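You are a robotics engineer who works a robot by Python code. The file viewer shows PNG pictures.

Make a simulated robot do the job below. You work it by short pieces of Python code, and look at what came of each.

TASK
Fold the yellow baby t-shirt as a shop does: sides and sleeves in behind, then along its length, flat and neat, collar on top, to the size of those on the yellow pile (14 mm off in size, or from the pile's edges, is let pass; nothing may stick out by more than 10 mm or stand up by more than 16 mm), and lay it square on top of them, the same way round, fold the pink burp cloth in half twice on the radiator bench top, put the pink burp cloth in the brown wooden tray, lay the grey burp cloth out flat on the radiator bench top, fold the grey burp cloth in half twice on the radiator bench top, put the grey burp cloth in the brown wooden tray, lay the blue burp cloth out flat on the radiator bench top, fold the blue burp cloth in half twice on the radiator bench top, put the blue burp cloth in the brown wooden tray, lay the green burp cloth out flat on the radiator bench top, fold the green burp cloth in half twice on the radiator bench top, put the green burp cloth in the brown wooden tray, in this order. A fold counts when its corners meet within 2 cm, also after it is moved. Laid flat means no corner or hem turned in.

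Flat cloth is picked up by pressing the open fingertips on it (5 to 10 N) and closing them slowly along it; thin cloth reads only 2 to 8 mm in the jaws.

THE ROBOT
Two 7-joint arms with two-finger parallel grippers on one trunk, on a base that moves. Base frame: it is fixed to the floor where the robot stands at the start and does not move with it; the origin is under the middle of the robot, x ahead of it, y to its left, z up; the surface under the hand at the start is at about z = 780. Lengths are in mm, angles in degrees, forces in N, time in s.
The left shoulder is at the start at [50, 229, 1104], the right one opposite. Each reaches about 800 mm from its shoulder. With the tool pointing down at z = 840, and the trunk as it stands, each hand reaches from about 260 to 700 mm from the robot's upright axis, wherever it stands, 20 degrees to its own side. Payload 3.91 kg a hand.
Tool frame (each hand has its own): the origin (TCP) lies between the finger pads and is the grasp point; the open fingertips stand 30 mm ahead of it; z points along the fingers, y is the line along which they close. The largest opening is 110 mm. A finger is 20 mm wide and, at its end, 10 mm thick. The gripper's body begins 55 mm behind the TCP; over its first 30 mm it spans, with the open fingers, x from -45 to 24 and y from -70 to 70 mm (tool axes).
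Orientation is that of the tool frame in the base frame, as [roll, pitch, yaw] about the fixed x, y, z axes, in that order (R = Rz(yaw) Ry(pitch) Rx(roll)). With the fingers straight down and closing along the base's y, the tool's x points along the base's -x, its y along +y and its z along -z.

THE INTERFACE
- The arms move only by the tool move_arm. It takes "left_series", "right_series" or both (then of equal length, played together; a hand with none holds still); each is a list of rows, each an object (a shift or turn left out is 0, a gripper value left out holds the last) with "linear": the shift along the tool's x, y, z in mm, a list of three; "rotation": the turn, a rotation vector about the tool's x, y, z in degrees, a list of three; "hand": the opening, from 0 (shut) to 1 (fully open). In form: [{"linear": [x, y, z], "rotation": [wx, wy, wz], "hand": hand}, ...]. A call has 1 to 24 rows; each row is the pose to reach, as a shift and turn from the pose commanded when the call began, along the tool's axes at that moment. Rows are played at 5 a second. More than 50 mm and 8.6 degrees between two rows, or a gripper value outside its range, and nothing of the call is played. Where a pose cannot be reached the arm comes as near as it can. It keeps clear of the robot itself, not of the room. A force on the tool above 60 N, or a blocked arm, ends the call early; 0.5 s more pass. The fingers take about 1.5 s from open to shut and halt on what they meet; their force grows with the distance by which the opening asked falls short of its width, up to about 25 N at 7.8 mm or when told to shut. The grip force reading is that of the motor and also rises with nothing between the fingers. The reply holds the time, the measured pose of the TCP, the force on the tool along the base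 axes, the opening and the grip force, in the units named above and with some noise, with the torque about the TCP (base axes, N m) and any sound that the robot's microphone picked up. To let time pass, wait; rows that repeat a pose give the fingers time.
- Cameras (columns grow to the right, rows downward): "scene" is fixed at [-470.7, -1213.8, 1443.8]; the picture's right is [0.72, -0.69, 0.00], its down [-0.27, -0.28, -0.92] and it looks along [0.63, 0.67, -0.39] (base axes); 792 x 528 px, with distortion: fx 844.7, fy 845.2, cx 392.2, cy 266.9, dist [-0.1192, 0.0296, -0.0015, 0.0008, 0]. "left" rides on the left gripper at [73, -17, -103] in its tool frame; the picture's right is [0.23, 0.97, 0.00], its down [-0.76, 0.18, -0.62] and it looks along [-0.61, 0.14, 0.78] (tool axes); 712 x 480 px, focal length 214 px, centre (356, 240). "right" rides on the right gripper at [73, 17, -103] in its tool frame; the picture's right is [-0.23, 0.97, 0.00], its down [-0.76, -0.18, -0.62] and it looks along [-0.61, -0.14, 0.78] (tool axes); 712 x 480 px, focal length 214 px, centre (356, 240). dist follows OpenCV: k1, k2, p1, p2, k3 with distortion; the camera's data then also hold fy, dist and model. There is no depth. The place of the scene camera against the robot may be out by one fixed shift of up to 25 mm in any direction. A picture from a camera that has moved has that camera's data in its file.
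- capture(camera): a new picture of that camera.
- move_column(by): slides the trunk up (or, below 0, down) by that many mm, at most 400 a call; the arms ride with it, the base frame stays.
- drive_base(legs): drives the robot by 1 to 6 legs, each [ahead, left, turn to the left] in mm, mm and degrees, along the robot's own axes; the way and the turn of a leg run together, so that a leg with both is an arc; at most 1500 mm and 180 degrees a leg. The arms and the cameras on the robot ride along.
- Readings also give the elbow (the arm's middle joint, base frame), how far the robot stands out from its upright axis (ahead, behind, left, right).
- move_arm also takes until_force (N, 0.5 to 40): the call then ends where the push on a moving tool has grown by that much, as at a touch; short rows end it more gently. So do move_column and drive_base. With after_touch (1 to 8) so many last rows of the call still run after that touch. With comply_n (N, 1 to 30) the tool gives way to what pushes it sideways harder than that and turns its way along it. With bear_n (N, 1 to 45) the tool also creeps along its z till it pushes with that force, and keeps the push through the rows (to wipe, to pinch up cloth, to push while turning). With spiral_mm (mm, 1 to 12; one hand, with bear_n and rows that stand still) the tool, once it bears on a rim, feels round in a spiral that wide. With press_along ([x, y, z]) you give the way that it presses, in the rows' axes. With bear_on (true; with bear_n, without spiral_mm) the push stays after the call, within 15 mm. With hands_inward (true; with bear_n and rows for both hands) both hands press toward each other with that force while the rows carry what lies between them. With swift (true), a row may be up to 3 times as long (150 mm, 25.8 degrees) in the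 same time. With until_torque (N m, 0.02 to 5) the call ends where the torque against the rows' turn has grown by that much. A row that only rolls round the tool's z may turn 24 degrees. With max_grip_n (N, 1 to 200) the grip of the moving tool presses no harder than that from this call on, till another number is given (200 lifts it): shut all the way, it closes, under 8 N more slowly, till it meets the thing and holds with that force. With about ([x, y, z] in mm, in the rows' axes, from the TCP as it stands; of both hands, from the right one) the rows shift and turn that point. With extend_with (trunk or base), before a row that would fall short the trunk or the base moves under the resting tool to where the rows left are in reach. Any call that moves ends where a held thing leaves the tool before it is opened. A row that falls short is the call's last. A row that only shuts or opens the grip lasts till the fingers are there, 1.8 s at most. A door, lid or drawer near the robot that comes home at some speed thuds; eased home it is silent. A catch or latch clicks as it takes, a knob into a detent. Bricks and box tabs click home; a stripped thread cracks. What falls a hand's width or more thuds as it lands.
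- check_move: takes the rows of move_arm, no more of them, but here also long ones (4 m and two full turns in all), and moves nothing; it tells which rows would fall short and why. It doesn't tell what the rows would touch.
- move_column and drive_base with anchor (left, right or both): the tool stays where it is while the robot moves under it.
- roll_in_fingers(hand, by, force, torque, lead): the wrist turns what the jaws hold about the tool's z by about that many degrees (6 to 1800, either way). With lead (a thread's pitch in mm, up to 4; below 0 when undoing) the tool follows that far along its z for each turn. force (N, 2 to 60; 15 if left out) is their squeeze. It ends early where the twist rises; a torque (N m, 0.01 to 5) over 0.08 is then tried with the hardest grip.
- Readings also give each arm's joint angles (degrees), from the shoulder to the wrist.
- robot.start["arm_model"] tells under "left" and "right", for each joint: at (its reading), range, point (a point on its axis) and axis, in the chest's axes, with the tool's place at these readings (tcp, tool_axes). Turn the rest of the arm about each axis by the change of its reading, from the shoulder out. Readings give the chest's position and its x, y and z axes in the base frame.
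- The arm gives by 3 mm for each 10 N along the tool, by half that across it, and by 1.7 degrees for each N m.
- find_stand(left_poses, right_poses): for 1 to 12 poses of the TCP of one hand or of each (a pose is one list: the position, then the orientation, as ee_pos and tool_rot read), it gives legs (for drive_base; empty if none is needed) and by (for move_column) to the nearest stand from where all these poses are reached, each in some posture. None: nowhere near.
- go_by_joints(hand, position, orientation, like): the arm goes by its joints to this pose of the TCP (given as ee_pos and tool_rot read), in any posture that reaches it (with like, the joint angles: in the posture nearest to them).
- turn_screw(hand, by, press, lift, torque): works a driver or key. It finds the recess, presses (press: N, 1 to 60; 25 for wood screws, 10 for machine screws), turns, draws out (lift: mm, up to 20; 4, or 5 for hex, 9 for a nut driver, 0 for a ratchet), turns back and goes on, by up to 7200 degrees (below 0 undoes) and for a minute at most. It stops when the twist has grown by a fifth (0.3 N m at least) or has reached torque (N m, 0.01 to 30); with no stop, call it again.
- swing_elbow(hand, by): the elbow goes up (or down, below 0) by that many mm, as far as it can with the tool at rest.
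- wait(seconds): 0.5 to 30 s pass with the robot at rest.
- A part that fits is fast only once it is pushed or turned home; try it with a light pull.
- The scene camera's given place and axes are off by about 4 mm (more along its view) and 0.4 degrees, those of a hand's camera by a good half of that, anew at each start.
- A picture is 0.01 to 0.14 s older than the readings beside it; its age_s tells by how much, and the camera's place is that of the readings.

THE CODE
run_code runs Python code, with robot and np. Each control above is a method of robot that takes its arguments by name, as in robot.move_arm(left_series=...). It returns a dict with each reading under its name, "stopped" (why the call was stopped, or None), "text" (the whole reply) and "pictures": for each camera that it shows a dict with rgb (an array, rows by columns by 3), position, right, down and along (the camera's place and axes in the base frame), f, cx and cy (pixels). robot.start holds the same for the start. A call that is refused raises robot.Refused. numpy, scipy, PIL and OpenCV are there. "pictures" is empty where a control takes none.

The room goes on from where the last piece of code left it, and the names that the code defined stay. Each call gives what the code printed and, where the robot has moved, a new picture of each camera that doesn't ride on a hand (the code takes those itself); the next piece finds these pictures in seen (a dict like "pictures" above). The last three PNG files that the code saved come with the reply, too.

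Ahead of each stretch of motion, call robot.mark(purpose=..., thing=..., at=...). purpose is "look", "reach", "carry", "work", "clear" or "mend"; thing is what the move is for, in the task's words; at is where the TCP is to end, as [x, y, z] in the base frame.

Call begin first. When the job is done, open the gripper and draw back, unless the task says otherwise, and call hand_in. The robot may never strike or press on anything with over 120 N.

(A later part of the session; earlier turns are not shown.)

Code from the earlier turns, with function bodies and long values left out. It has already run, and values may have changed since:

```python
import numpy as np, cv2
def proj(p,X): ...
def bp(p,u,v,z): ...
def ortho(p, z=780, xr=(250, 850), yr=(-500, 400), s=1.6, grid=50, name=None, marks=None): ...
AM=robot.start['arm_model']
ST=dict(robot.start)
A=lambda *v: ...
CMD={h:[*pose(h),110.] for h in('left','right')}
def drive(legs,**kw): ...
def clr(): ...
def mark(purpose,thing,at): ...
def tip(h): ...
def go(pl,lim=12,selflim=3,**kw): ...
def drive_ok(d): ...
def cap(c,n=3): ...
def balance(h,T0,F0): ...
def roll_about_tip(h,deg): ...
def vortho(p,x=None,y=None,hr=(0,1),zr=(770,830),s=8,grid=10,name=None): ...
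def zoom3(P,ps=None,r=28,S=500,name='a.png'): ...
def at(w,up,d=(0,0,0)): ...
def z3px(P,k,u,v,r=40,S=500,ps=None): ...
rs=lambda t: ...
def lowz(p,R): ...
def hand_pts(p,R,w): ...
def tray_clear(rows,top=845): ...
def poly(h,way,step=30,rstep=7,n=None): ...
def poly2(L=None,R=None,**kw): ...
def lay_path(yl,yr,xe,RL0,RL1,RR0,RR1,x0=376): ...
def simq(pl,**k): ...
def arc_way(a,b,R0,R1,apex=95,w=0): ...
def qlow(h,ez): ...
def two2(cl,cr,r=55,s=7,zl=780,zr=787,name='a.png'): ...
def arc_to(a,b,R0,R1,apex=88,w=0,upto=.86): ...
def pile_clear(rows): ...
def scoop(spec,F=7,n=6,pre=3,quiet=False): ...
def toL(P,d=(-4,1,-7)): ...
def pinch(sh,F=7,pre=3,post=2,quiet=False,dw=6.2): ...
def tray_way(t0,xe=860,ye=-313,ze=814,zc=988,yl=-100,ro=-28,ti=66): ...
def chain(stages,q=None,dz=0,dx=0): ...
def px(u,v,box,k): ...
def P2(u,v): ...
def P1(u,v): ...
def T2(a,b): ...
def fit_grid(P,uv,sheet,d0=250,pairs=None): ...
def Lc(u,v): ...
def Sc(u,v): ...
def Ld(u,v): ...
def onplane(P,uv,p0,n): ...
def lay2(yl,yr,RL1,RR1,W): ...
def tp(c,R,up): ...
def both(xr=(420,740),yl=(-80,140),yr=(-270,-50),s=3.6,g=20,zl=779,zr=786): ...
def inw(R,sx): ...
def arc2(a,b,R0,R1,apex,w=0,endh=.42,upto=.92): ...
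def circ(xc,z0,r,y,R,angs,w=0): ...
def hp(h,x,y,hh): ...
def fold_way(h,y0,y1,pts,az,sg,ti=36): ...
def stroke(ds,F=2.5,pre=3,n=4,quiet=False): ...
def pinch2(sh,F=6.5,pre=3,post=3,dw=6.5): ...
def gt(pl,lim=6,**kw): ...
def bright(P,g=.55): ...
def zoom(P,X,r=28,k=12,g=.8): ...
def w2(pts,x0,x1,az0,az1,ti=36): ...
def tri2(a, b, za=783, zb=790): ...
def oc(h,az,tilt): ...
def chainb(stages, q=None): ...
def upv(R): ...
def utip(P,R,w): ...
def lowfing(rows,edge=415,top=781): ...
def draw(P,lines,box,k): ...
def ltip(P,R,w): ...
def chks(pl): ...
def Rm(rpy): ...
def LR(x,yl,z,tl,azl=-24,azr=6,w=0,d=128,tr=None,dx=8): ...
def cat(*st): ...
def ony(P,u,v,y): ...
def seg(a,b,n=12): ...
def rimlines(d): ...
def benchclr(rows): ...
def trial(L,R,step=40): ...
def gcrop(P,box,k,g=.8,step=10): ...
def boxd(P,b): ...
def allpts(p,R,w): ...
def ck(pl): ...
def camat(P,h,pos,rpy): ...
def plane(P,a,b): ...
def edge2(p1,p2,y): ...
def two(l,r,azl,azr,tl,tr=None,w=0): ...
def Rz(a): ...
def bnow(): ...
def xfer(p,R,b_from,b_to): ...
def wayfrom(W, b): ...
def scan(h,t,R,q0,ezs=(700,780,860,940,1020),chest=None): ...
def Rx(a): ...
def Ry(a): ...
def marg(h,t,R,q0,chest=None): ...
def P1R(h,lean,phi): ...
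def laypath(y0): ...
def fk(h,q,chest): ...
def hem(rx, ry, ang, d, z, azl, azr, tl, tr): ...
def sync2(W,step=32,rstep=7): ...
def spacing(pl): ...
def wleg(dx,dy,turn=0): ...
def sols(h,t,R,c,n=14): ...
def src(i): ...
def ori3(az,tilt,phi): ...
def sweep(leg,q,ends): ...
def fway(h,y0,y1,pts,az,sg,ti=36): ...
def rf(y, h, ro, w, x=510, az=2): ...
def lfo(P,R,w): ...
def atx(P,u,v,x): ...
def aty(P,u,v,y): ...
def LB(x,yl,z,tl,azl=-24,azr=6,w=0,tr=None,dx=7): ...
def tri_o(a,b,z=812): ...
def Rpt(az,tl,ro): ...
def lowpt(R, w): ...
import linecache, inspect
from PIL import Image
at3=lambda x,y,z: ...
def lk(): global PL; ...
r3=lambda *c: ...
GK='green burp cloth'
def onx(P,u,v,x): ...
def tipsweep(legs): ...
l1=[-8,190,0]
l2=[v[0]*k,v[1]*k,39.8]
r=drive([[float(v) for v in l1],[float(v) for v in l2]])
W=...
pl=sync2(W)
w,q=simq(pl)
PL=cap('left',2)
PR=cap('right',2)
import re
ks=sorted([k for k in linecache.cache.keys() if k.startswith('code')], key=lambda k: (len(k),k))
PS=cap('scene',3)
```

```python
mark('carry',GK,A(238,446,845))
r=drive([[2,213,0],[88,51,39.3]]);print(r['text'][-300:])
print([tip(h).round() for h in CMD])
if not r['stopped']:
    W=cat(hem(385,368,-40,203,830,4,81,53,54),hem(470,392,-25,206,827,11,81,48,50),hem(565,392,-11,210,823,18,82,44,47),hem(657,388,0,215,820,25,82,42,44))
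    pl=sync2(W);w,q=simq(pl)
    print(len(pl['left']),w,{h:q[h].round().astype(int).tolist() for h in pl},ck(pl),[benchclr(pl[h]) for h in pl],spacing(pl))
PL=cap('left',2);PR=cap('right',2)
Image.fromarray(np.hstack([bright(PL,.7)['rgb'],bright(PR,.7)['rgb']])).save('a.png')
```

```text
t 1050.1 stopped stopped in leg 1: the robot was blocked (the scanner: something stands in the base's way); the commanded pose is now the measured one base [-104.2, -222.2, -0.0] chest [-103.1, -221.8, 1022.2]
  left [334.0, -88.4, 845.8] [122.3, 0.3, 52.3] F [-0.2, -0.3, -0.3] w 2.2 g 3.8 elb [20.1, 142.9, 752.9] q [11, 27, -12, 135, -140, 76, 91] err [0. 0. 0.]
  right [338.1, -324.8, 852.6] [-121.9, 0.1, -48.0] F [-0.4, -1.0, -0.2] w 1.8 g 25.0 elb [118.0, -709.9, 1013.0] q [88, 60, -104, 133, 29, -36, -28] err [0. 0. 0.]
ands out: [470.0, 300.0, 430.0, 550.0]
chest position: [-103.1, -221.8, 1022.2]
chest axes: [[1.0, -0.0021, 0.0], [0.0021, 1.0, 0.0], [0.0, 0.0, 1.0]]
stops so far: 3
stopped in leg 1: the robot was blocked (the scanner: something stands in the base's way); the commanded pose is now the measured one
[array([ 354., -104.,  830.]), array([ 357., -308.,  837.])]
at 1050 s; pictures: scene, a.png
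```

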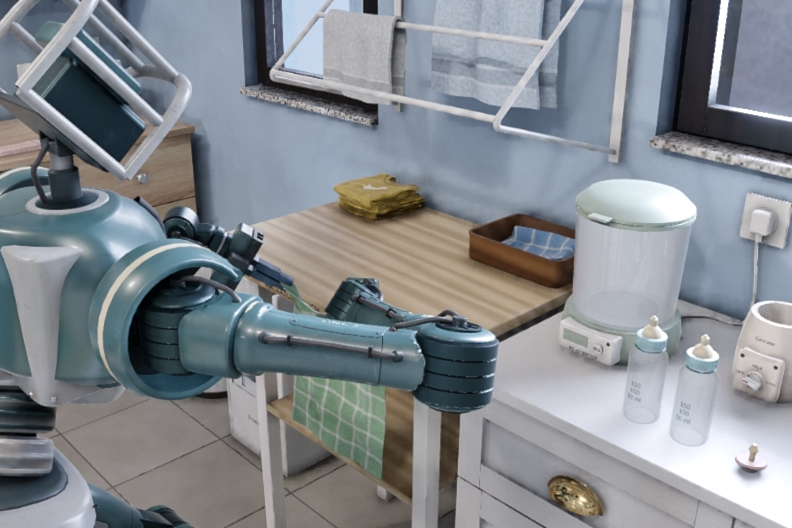

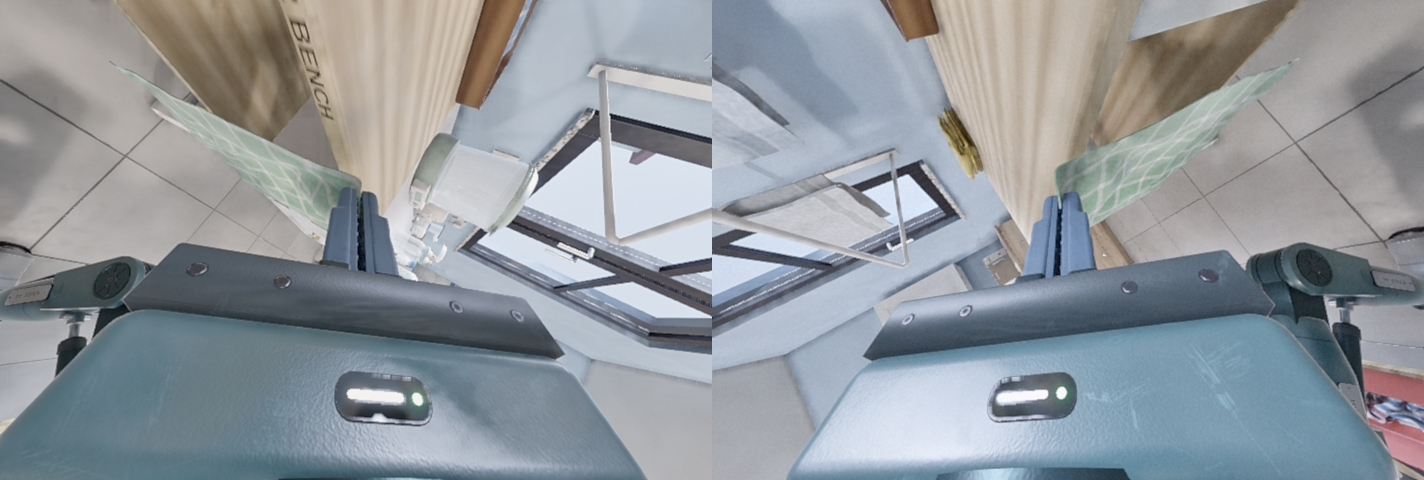

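```python
PL=cap('left',8);PR=cap('right',8)
a=ortho(bright(PR,.8),0,(-1000,600),(-900,700),.5,100);b=ortho(bright(PL,.8),0,(-1000,600),(-900,700),.5,100)
Image.fromarray(np.hstack([a,b])).save('o.png')
Image.fromarray(cv2.resize(bright(PR,.8)['rgb'],None,fx=2.2,fy=2.2,interpolation=cv2.INTER_CUBIC)).save('a.png')
Image.fromarray(cv2.resize(bright(PL,.8)['rgb'],None,fx=2.2,fy=2.2,interpolation=cv2.INTER_CUBIC)).save('b.png')
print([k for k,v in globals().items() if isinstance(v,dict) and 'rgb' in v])
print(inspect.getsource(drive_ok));print(robot.start['text'][:2500] if 'text' in robot.start else '')
```

```text
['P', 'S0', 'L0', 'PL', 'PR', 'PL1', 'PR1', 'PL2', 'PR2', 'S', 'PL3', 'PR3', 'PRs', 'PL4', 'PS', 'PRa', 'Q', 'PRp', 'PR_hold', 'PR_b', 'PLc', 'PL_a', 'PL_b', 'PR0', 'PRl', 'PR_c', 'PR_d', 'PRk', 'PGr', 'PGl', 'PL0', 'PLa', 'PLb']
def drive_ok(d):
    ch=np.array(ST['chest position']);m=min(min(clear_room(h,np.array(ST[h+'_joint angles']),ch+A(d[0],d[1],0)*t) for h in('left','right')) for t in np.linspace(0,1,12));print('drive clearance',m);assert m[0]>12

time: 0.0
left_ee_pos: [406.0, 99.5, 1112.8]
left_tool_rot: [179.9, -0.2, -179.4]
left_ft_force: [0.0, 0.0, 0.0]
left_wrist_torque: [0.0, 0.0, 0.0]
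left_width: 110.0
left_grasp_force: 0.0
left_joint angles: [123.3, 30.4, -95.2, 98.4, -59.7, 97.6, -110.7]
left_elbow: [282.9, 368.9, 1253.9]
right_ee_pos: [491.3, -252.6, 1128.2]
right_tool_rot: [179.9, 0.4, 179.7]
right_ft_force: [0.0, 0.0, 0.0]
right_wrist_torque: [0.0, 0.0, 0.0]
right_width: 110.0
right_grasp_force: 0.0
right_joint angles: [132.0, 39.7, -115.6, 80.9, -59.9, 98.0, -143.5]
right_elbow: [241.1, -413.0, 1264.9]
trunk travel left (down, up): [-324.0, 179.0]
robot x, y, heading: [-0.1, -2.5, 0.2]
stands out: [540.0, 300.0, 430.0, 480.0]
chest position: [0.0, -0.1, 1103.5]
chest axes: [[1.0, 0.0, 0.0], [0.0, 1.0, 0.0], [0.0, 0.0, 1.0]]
at 1050 s; pictures: o.png, a.png, b.png
```

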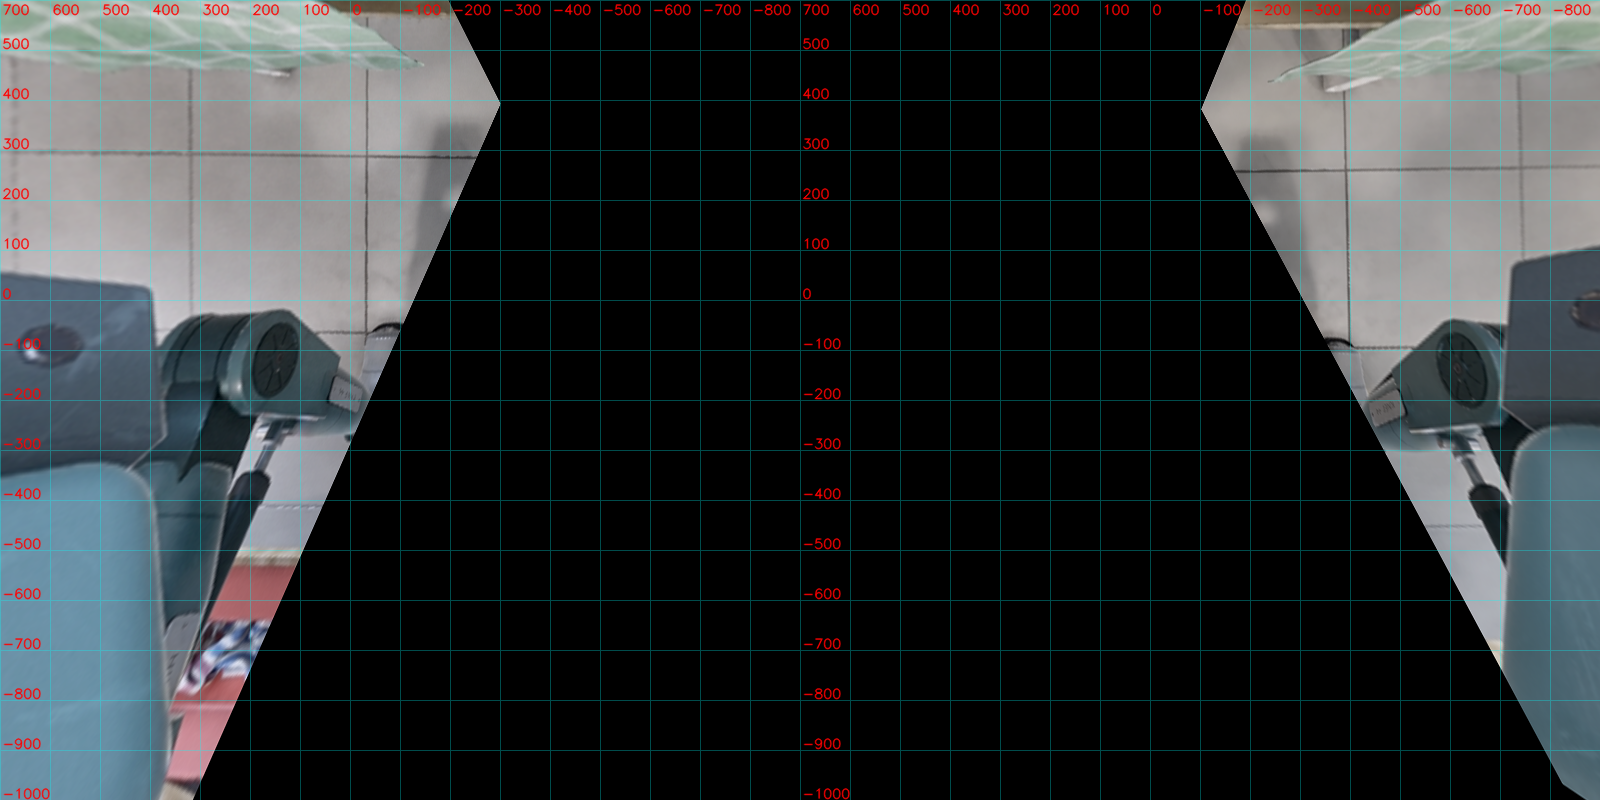

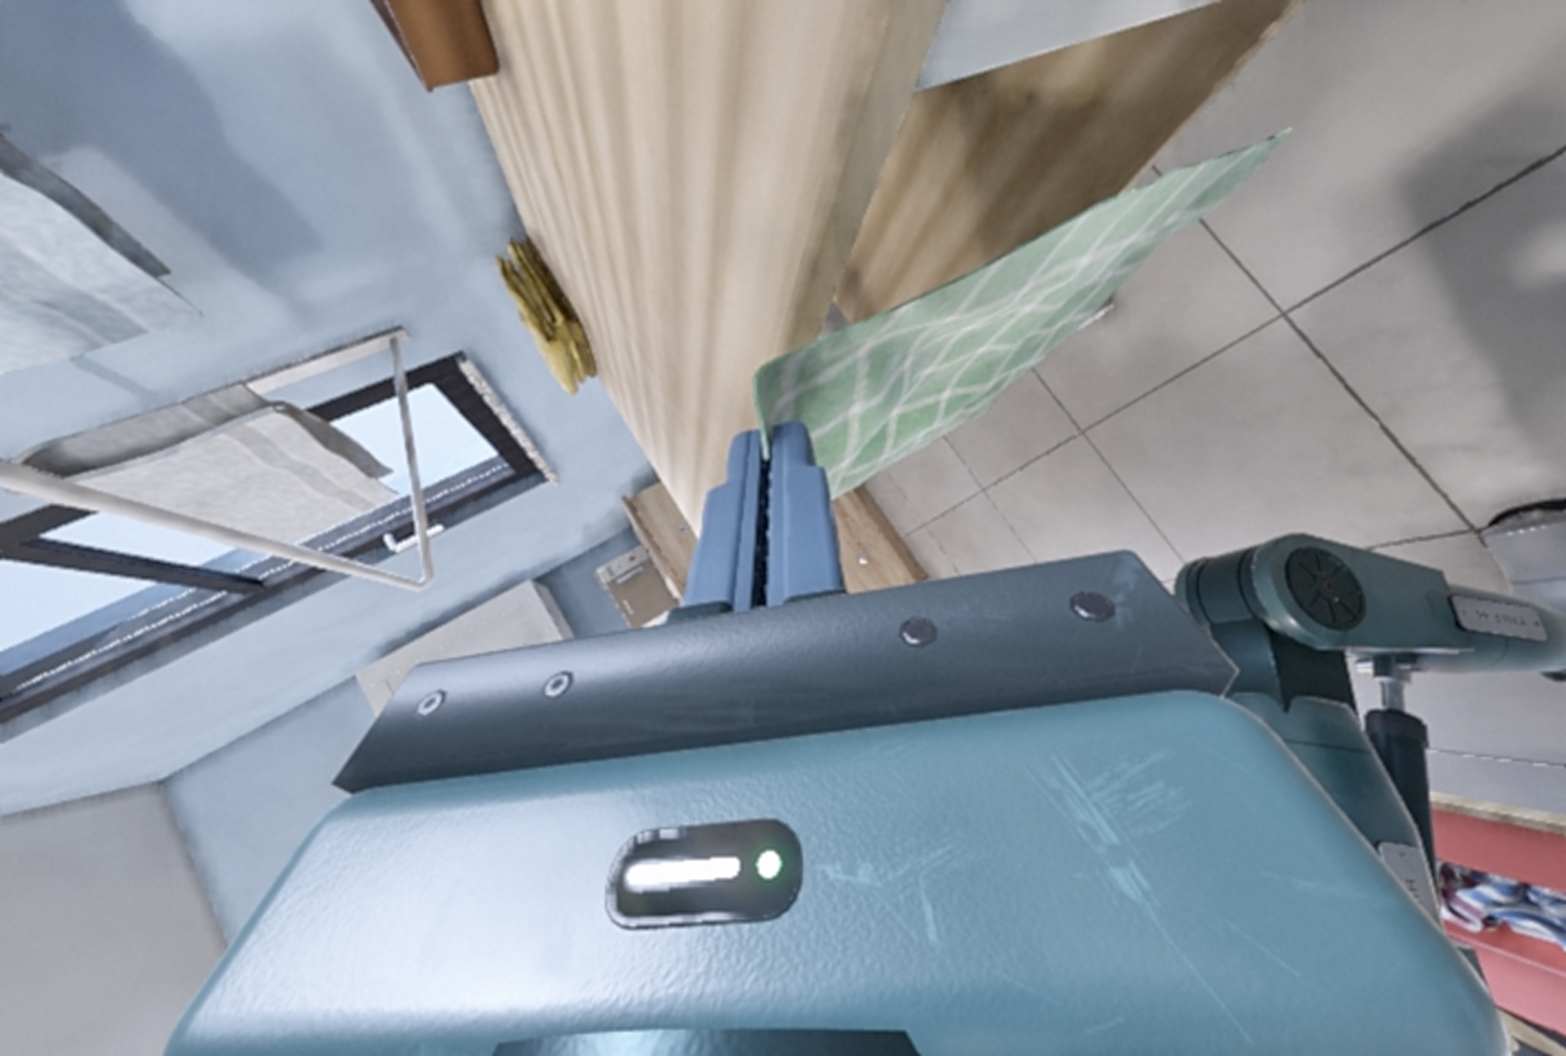

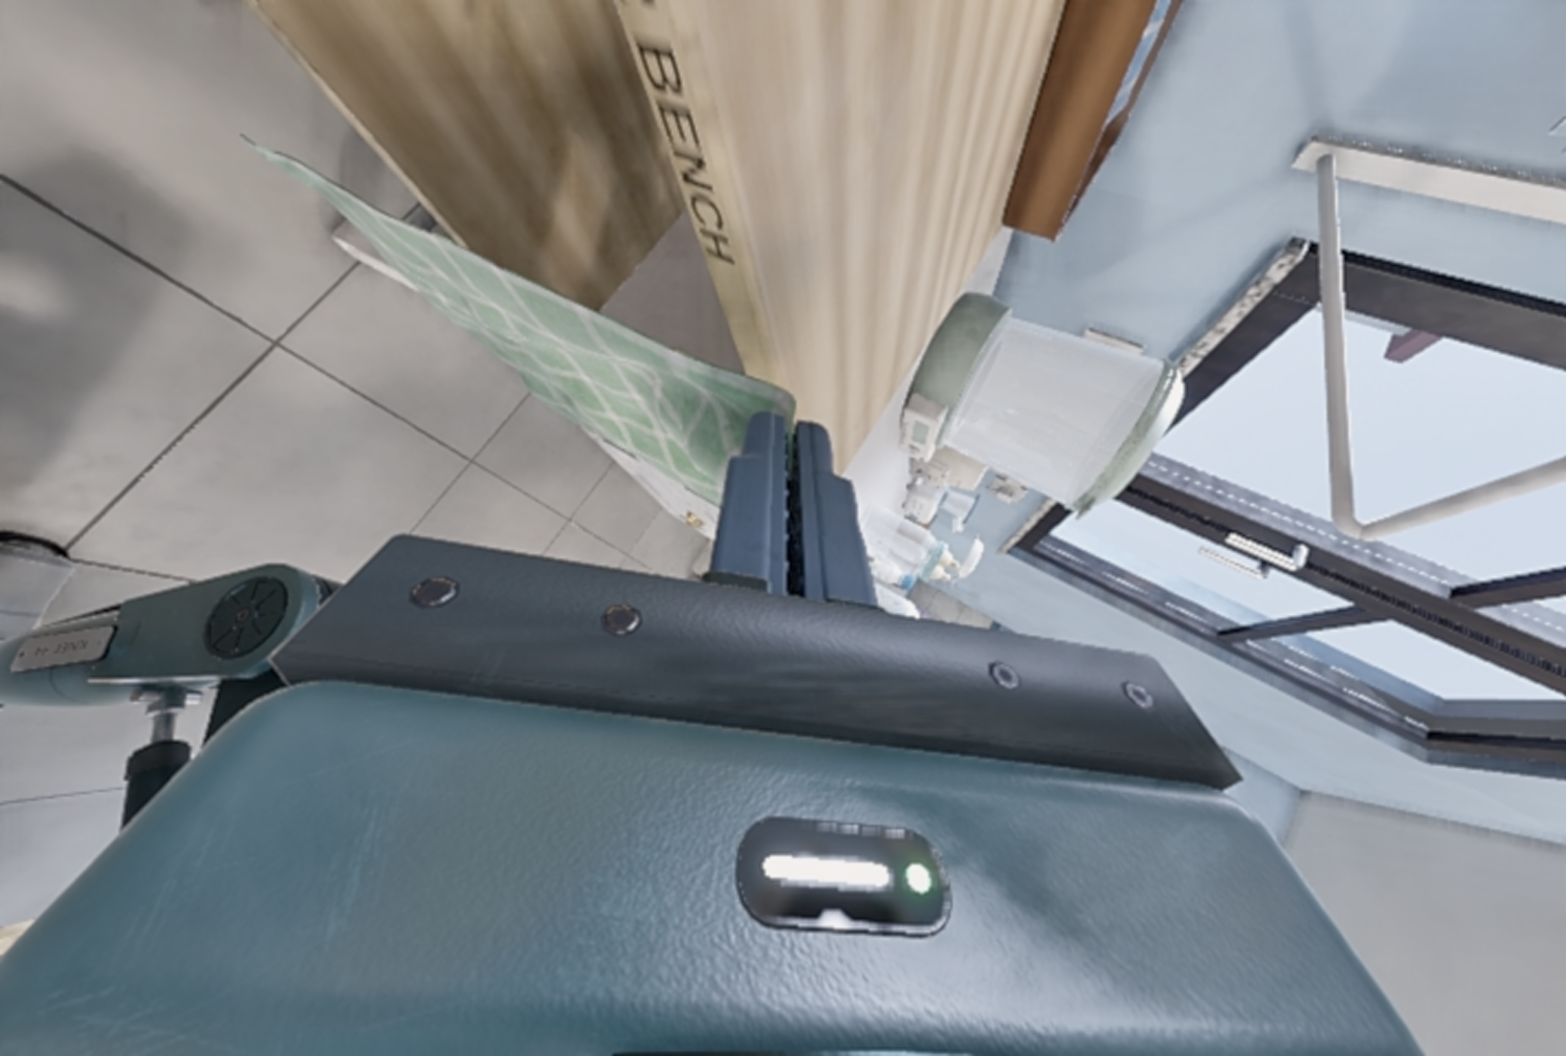

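```python
L=[]
for k,v in list(globals().items()):
    if isinstance(v,dict) and 'rgb' in v and v['rgb'].shape[1]==712:
        X=A(-450,-100,100);d=X-np.asarray(v['position'])
        if d@np.asarray(v['along'])>0:
            uv=proj(v,X)
            if -80<uv[0]<790 and -60<uv[1]<540: L.append(k);print(k,uv.round(),np.round(v['position']))
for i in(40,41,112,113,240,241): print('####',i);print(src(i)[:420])
Image.fromarray(gcrop(PR,(620,280,712,480),5,.9,20)).save('a.png')
if L:
    ims=[globals()[k]['rgb'] for k in L[:6]]
    while len(ims)%2: ims.append(ims[0]*0)
    Image.fromarray(np.vstack([np.hstack(ims[i:i+2]) for i in range(0,len(ims),2)])).save('b.png')
```

```text
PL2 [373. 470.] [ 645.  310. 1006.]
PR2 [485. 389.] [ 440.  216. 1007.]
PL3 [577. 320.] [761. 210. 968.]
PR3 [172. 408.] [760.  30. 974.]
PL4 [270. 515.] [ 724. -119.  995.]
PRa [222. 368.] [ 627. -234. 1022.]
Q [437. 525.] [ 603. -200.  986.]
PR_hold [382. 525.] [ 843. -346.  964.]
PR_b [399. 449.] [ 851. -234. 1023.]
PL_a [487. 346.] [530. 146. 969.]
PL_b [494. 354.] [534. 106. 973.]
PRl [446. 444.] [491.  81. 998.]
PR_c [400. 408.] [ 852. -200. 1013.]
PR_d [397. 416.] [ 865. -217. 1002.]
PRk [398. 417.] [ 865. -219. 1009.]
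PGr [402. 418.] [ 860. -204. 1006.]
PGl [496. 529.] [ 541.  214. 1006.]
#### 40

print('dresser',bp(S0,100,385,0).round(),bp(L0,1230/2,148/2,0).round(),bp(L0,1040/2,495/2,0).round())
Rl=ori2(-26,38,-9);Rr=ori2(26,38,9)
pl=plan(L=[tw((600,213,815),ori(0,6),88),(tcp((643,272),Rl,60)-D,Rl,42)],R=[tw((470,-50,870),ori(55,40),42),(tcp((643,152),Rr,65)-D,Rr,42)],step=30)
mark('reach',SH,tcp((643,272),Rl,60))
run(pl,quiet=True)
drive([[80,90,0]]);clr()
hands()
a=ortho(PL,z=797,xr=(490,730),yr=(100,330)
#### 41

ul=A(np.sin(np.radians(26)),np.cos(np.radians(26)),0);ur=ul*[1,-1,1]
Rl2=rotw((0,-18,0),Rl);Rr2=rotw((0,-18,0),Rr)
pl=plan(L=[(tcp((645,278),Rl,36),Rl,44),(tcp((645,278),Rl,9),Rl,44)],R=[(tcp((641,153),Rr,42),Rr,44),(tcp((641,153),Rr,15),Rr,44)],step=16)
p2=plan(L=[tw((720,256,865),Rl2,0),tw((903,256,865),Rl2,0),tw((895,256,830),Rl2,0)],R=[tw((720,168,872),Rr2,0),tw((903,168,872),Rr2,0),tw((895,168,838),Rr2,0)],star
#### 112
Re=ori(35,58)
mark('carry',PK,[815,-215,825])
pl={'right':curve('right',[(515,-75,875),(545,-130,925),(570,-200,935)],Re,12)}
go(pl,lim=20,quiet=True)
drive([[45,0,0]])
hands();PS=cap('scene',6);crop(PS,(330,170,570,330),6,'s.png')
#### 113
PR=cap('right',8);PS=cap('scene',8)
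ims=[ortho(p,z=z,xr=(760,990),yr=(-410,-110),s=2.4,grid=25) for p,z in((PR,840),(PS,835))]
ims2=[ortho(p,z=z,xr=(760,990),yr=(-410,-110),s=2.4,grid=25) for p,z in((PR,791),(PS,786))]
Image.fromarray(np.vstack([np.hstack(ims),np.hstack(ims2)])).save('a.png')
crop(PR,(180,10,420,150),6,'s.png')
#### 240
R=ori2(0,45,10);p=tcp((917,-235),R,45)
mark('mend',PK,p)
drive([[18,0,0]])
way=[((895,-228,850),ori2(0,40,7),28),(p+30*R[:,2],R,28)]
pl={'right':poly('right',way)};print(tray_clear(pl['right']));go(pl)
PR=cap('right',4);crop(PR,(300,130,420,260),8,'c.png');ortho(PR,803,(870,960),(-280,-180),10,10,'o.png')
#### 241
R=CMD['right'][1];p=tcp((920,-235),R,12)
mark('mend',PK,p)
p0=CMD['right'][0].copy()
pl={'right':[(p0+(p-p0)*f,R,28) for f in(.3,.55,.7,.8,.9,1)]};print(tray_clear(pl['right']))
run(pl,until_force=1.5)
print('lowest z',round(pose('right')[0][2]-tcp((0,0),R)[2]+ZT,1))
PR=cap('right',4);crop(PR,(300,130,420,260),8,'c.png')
at 1050 s; pictures: a.png, b.png
```

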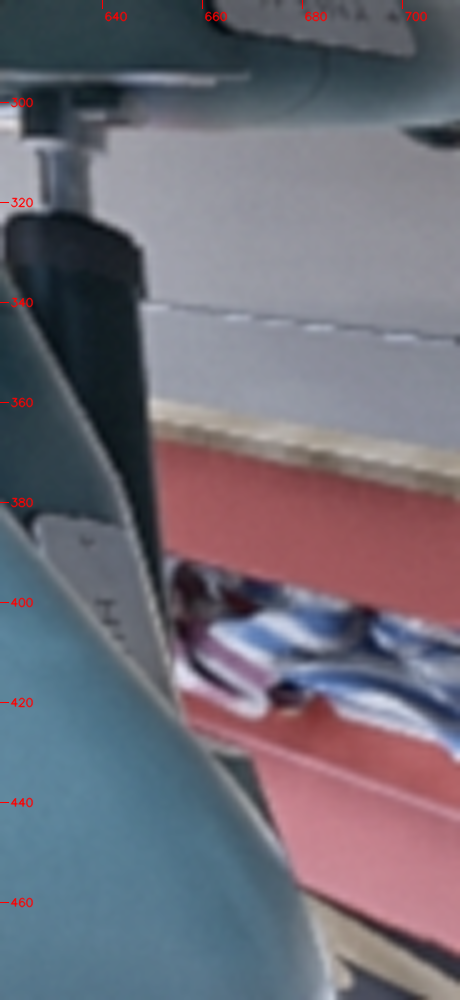

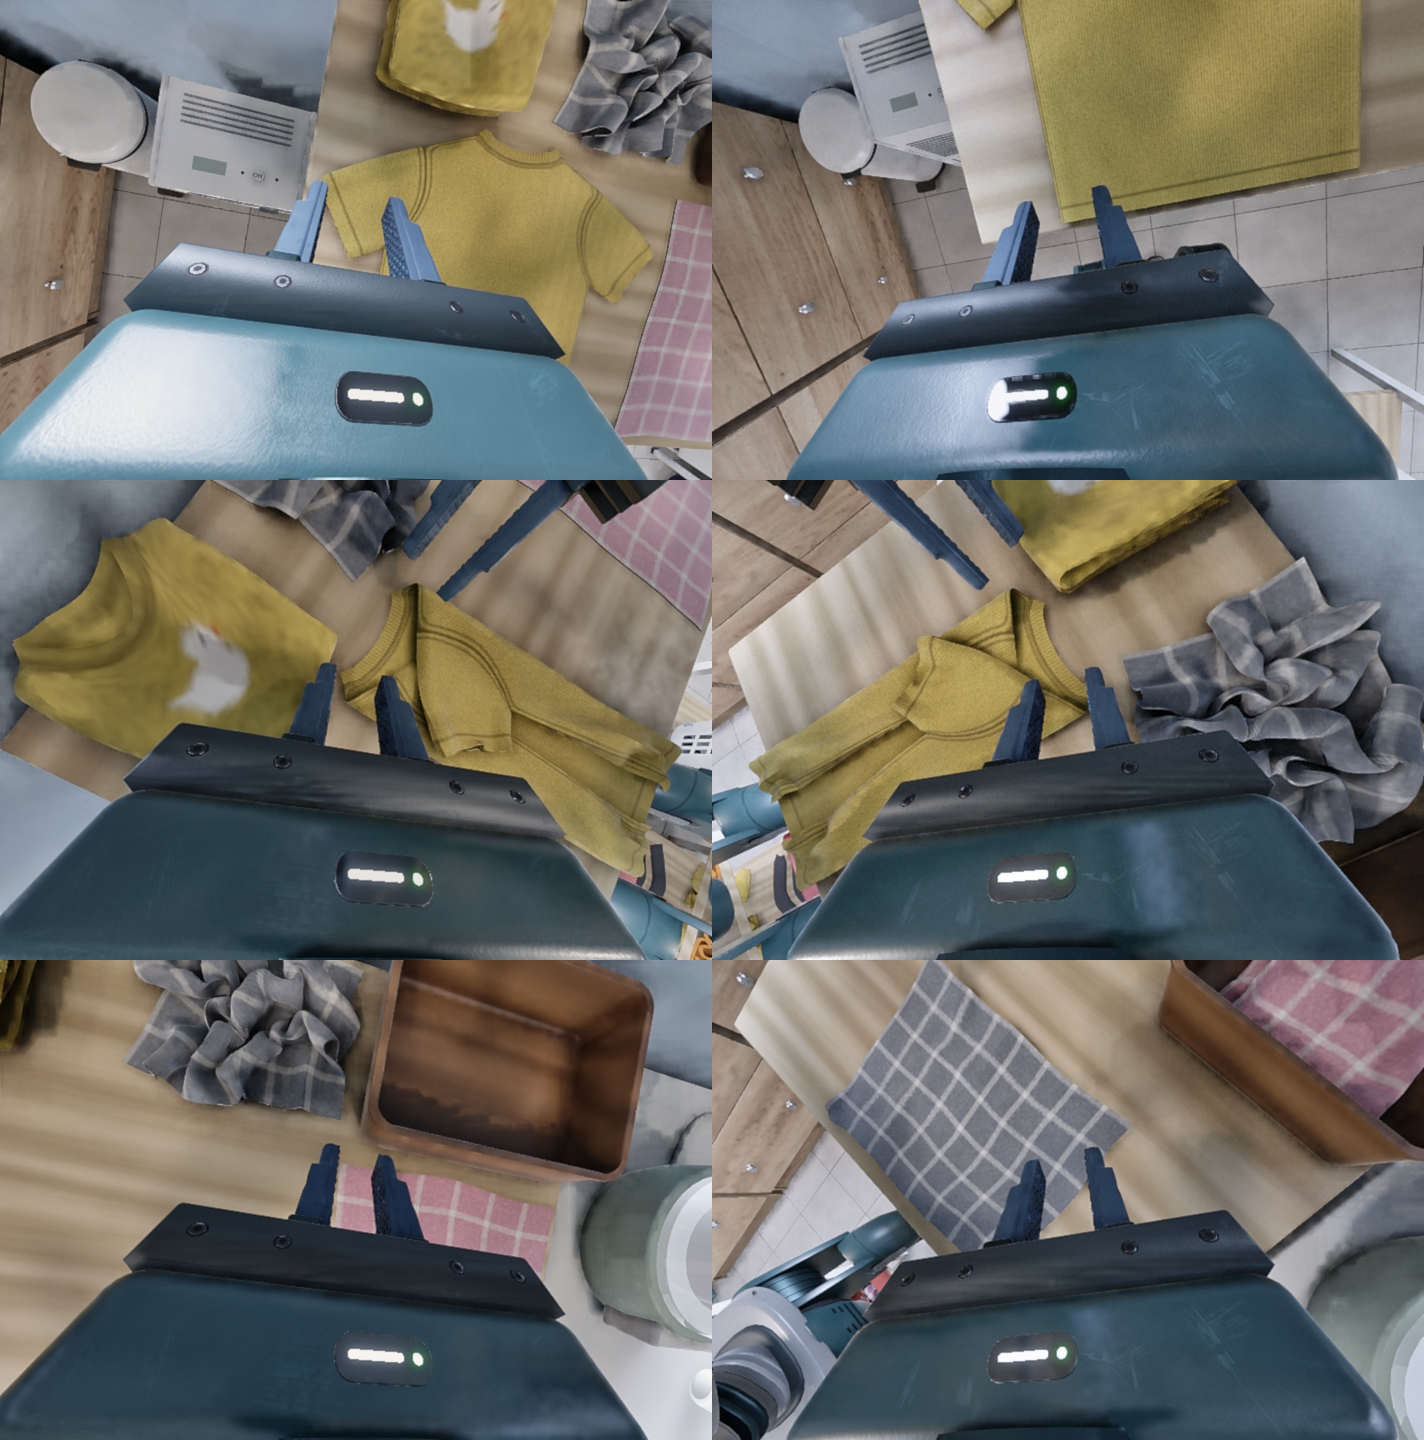

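```python
print(AM['left']['range'])
q=chainb([dict(base=(30,0,0),anchor=True)]);print(q)
pl={h:[(CMD[h][0]+A(-30,0,0),CMD[h][1],0)] for h in CMD};print(ck(pl),simq(pl)[0])
for z in(0,60,100,140): print(z,bp(PR,650,361,z).round(),bp(PR,712,372,z).round())
def legto(b0,b1):
    t=b1[2]-b0[2];v=Rz(-b0[2]-t/2)@A(b1[0]-b0[0],b1[1]-b0[1],0);k=1 if abs(t)<1e-3 else np.radians(t/2)/np.sin(np.radians(t/2));return [float(v[0]*k),float(v[1]*k),float(t)]
b=np.array((-74,-222,0.));legs=[legto(b,(-71,-20,0)),legto((-71,-20,0),(-34,59,39.4))];print(legs);b_=b.copy()
for leg in legs:
    for i in range(6):
        th=b[2]+leg[2]/12;b[:2]+=(Rz(th)@A(leg[0],leg[1],0))[:2]/6;b[2]+=leg[2]/6;print(b.round(),xfer(tip('right'),np.eye(3),b_,b)[0][:2].round())
```

```text
[[-66.0, 170.0], [-23.0, 147.0], [-147.0, 147.0], [2.0, 144.0], [-164.0, 164.0], [-115.0, 115.0], [-172.0, 172.0]]
base [ -73. -222. 1022.] {'left': (314, 'body', 'bar'), 'right': (289, 'cam', 'steril')} {'left': [354.0, -104.0, 830.0], 'right': [357.0, -308.0, 837.0]}
{'left': array([   6.40457434,   27.72730291,  -11.28979647,  140.87252562,
       -141.20438182,   76.32402524,   92.50428734]), 'right': array([  86.76669479,   62.50987299, -103.84009901,  138.89030569,
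         25.49226697,  -39.71554943,  -25.79109312])}
every row is in reach {'left': (339, 'body', 'bar', 0), 'lefterr': 0, 'right': (318, 'cam', 'steril', 0), 'righterr': 0, 'self': (171, 'fing', 'fing', 0)}
0 [-503.  221.    0.] [-503.   94.    0.]
60 [-448.  177.   60.] [-448.   57.   60.]
100 [-411.  147.  100.] [-411.   33.  100.]
140 [-375.  117.  140.] [-374.    9.  140.]
[[3.0, 202.0, 0.0], [62.69290305191776, 63.14038071322068, 39.4]]
[ -74. -188.    0.] [ 358. -274.]
[ -73. -155.    0.] [ 358. -240.]
[ -72. -121.    0.] [ 359. -207.]
[-72. -87.   0.] [ 359. -173.]
[-72. -54.   0.] [ 360. -139.]
[-71. -20.   0.] [ 360. -106.]
[-61.  -9.   7.] [377. -45.]
[-53.   3.  13.] [387.  18.]
[-46.  16.  20.] [389.  81.]
[-40.  30.  26.] [384. 144.]
[-36.  44.  33.] [372. 206.]
[-34.  59.  39.] [353. 266.]
at 1050 s; pictures: scene
```

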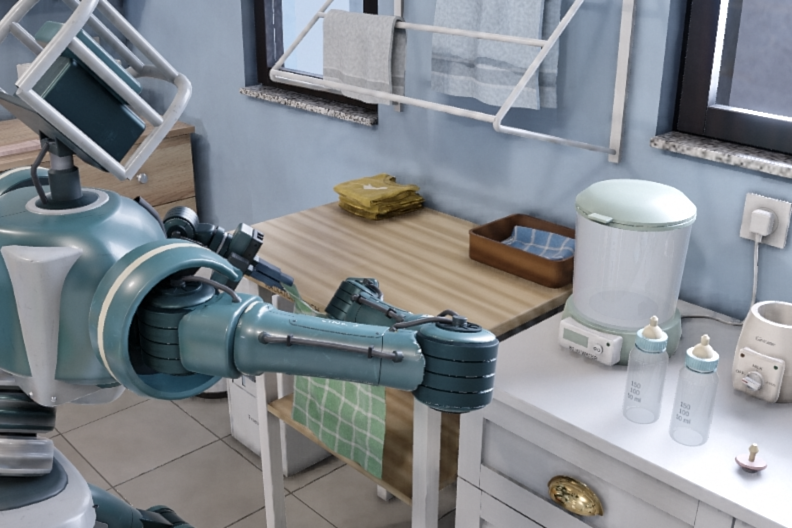

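```python
mark('mend',GK,CMD['left'][0])
r=drive([[24,0,0]],anchor='both');print(r['stopped'])
if not r['stopped']:
    mark('carry',GK,A(225,430,845))
    b=bnow();r=drive([legto(b,(-71,-20,0)),legto((-71,-20,0),(-34,59,39.4))]);print(r['text'][-200:])
print([tip(h).round() for h in CMD])
if not r['stopped']:
    W=cat(hem(385,368,-40,203,830,4,81,53,54),hem(470,392,-25,206,827,11,81,48,50),hem(565,392,-11,210,823,18,82,44,47),hem(657,388,0,215,820,25,82,42,44))
    pl=sync2(W);w,q=simq(pl)
    print(len(pl['left']),w,{h:q[h].round().astype(int).tolist() for h in pl},ck(pl),[benchclr(pl[h]) for h in pl],spacing(pl))
PL=cap('left',2);PR=cap('right',2)
Image.fromarray(np.hstack([bright(PL,.7)['rgb'],bright(PR,.7)['rgb']])).save('a.png')
```

```text
t 1051.1 stopped None base [-82.3, -220.8, 0.2] chest [-78.1, -221.9, 1022.3]
  left [334.7, -88.8, 846.0] [122.3, 0.3, 52.4] F [0.4, -0.2, -0.1] w 2.2 g 4.3 elb [25.9, 145.8, 750.0] q [7, 28, -11, 140, -141, 76, 92] err [0. 0. 0.]
  right [338.5, -324.6, 852.6] [-121.9, 0.2, -48.0] F [-0.3, -1.1, -0.2] w 1.8 g 25.0 elb [132.9, -716.0, 1009.0] q [87, 62, -104, 138, 26, -39, -26] err [0. 0. 0.]
None
t 1055.5 stopped None base [-24.9, 56.6, 39.5] chest [-28.3, 58.5, 1022.3]
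  left [206.5, 423.5, 845.9] [122.3, 0.2, 91.7] F [0.0, -0.4, 0.0] w 2.2 g 4.4 elb [-181.1, 410.1, 750.1] q [7, 28, -11, 140, -141, 76, 92] err [0. 0. 0.]
  right [358.9, 243.6, 852.8] [-121.9, 0.1, -8.6] F [0.2, -1.2, -0.1] w 1.8 g 25.1 elb [449.0, -189.1, 1009.1] q [87, 62, -104, 138, 26, -39, -26] err [0. 0. 0.]
-24.9, 56.6, 39.5]
stands out: [440.0, 300.0, 440.0, 550.0]
chest position: [-28.3, 58.5, 1022.3]
chest axes: [[0.7744, 0.6328, 0.0001], [-0.6328, 0.7744, 0.0001], [0.0, -0.0002, 1.0]]
stops so far: 3
[array([232., 424., 830.]), array([363., 269., 837.])]
12 {'left': (241, 'body', 'lstrut', 11), 'lefterr': 0, 'right': (67, 'wrist', 'lstrut', 11), 'righterr': 0, 'self': (155, 'body', 'body', 11)} {'left': [52, 2, -51, 93, -164, 91, 131], 'right': [86, 27, -90, 45, 113, -48, -125]} every row is in reach [(49.2, 'top', 11), (49.3, 'top', 3)] [202, 203, 203, 203, 203, 206, 208, 209, 210, 212, 214, 215]
at 1057 s; pictures: scene, a.png
```

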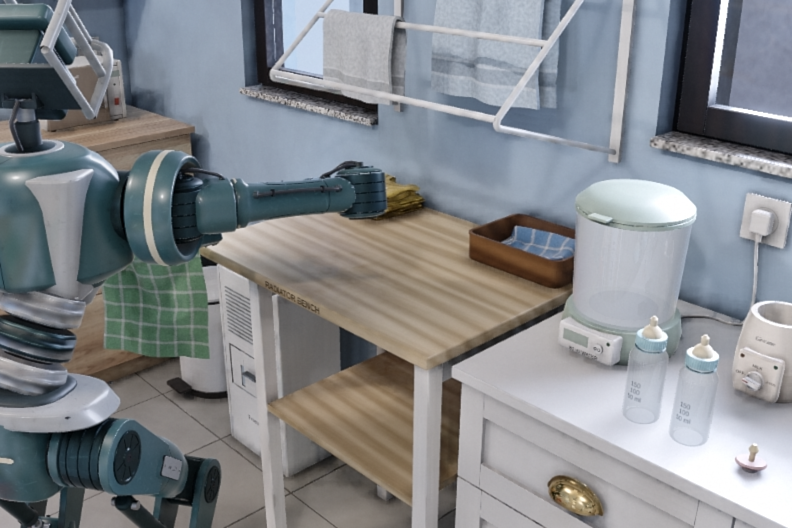

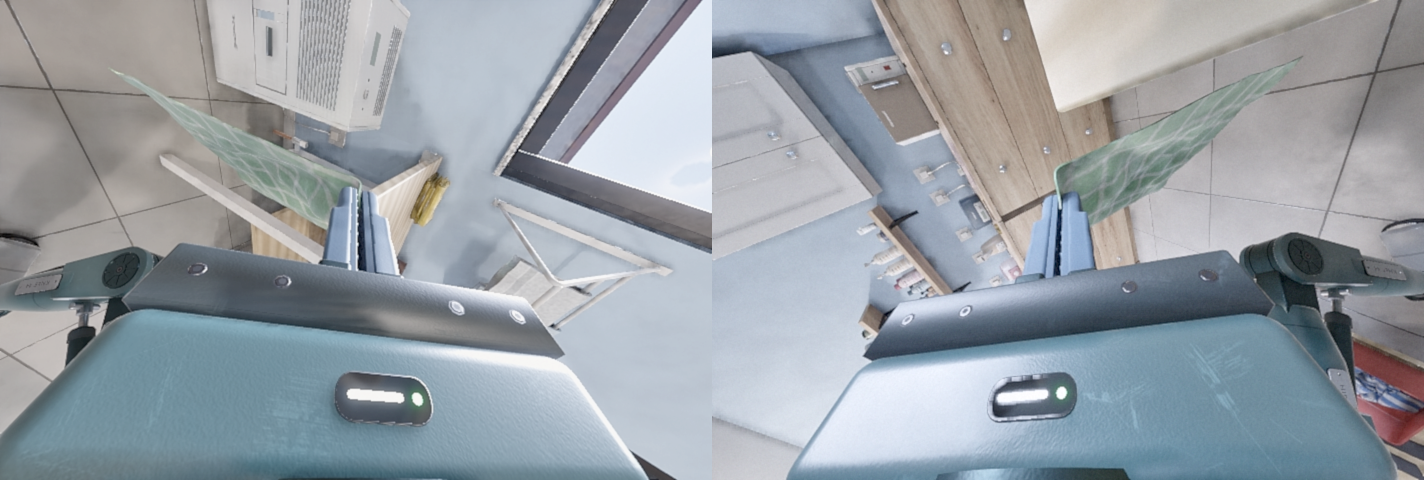

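```python
mark('carry',GK,pl['left'][-1][0]);go(pl)
PL=cap('left',2);PR=cap('right',2);PS=cap('scene',2)
Image.fromarray(np.hstack([bright(PL,.7)['rgb'],bright(PR,.7)['rgb']])).save('a.png')
Image.fromarray(gcrop(PS,(150,150,400,400),4,.8)).save('b.png')
```

```text
{'left': (241, 'body', 'lstrut'), 'right': (67, 'wrist', 'lstrut'), 'self': (155, 'body', 'body')}
  reply: ['stops so far: 3']
t 1059.8 stopped None base [-24.9, 56.8, 39.5] chest [-28.4, 58.8, 1022.5]
  left [425.3, 379.5, 842.5] [137.6, -0.2, 115.3] F [4.6, 0.3, 0.0] w 3.0 g 5.5 elb [63.0, 452.9, 870.0] q [58, 7, -59, 93, -157, 88, 139] err [ 1.5 -0.   0.2]
  right [652.4, 368.0, 847.4] [-136.0, 0.4, -7.5] F [-4.0, -1.0, 0.1] w 1.8 g 24.7 elb [453.9, -1.1, 1010.9] q [88, 27, -95, 44, 118, -47, -127] err [-1.7  0.6 -1.2]
[(242, 'body', 'lstrut'), (68, 'wrist', 'lstrut')] (153, 'body', 'body')
at 1060 s; pictures: scene, a.png, b.png
```

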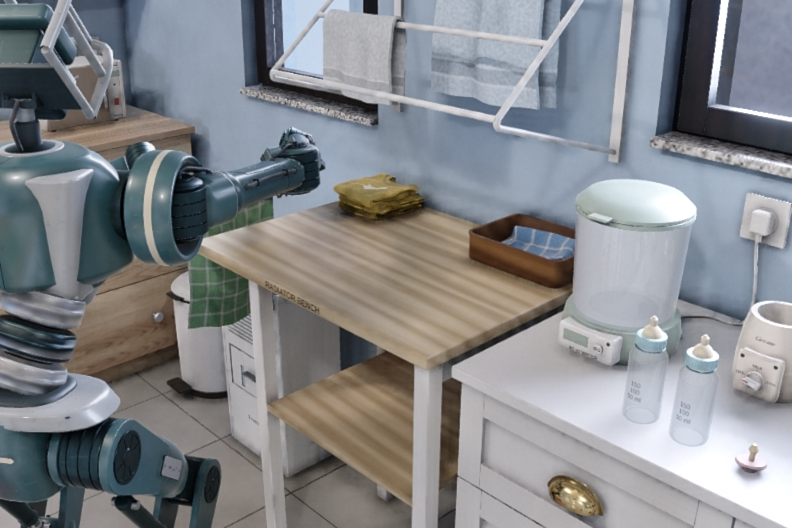

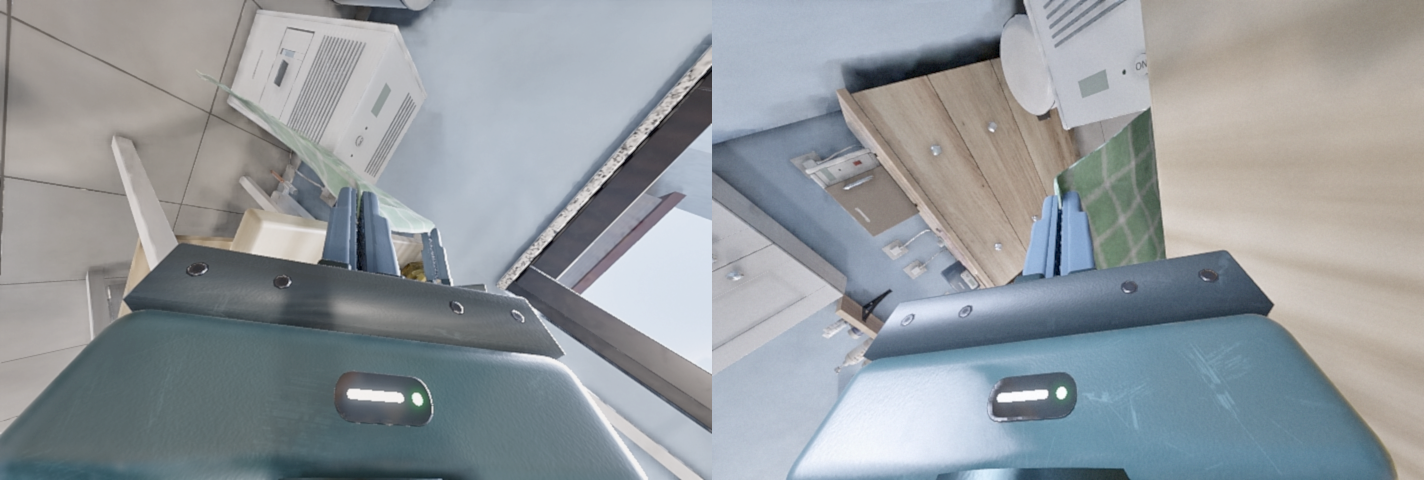

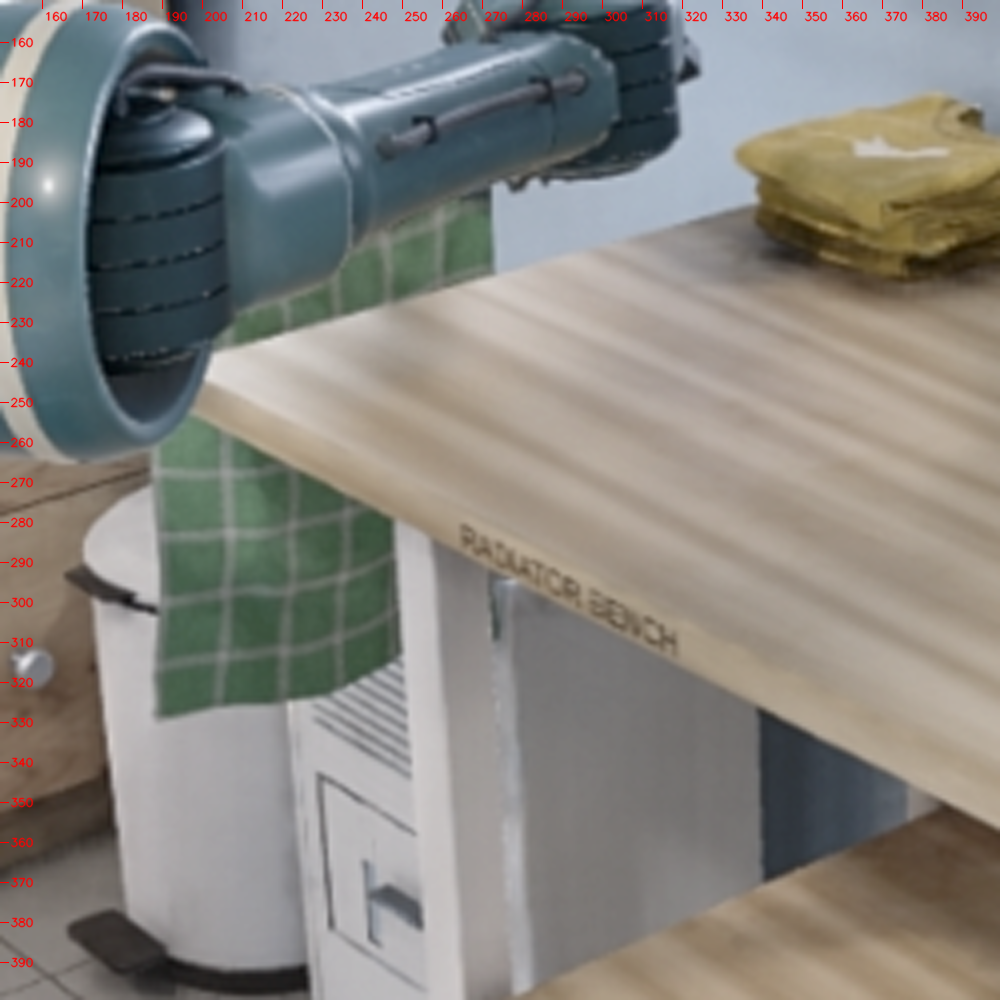

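```python
Image.fromarray(np.hstack([gcrop(PL,(300,140,450,290),5,.8),gcrop(PR,(282,140,432,290),5,.8)])).save('b.png')
W=hem(654,386,0,208,820,25,82,42,44);pl=sync2(W,step=4)
mark('carry',GK,pl['left'][-1][0]);go(pl)
PL=cap('left',3);PR=cap('right',3);PS=cap('scene',2)
Image.fromarray(np.hstack([gcrop(PL,(300,140,450,290),5,.8),gcrop(PR,(282,140,432,290),5,.8)])).save('a.png')
```

```text
{'left': (238, 'body', 'lstrut'), 'right': (68, 'wrist', 'lstrut'), 'self': (148, 'body', 'body')}
  reply: ['stops so far: 3']
t 1061.6 stopped None base [-24.9, 56.8, 39.5] chest [-28.2, 58.9, 1022.4]
  left [428.4, 377.6, 842.6] [137.8, -0.1, 115.1] F [1.4, 0.2, -0.2] w 2.5 g 4.7 elb [65.1, 460.0, 882.0] q [61, 8, -62, 92, -155, 86, 142] err [0.6 0.1 0.3]
  right [651.2, 365.5, 848.4] [-135.9, 0.1, -7.9] F [-1.3, -0.9, -0.5] w 1.8 g 25.1 elb [455.0, -5.9, 1013.1] q [88, 28, -96, 46, 118, -46, -126] err [ 0.1  0.1 -0.2]
[(239, 'body', 'lstrut'), (68, 'wrist', 'lstrut')] (149, 'body', 'body')
at 1062 s; pictures: scene, b.png, a.png
```

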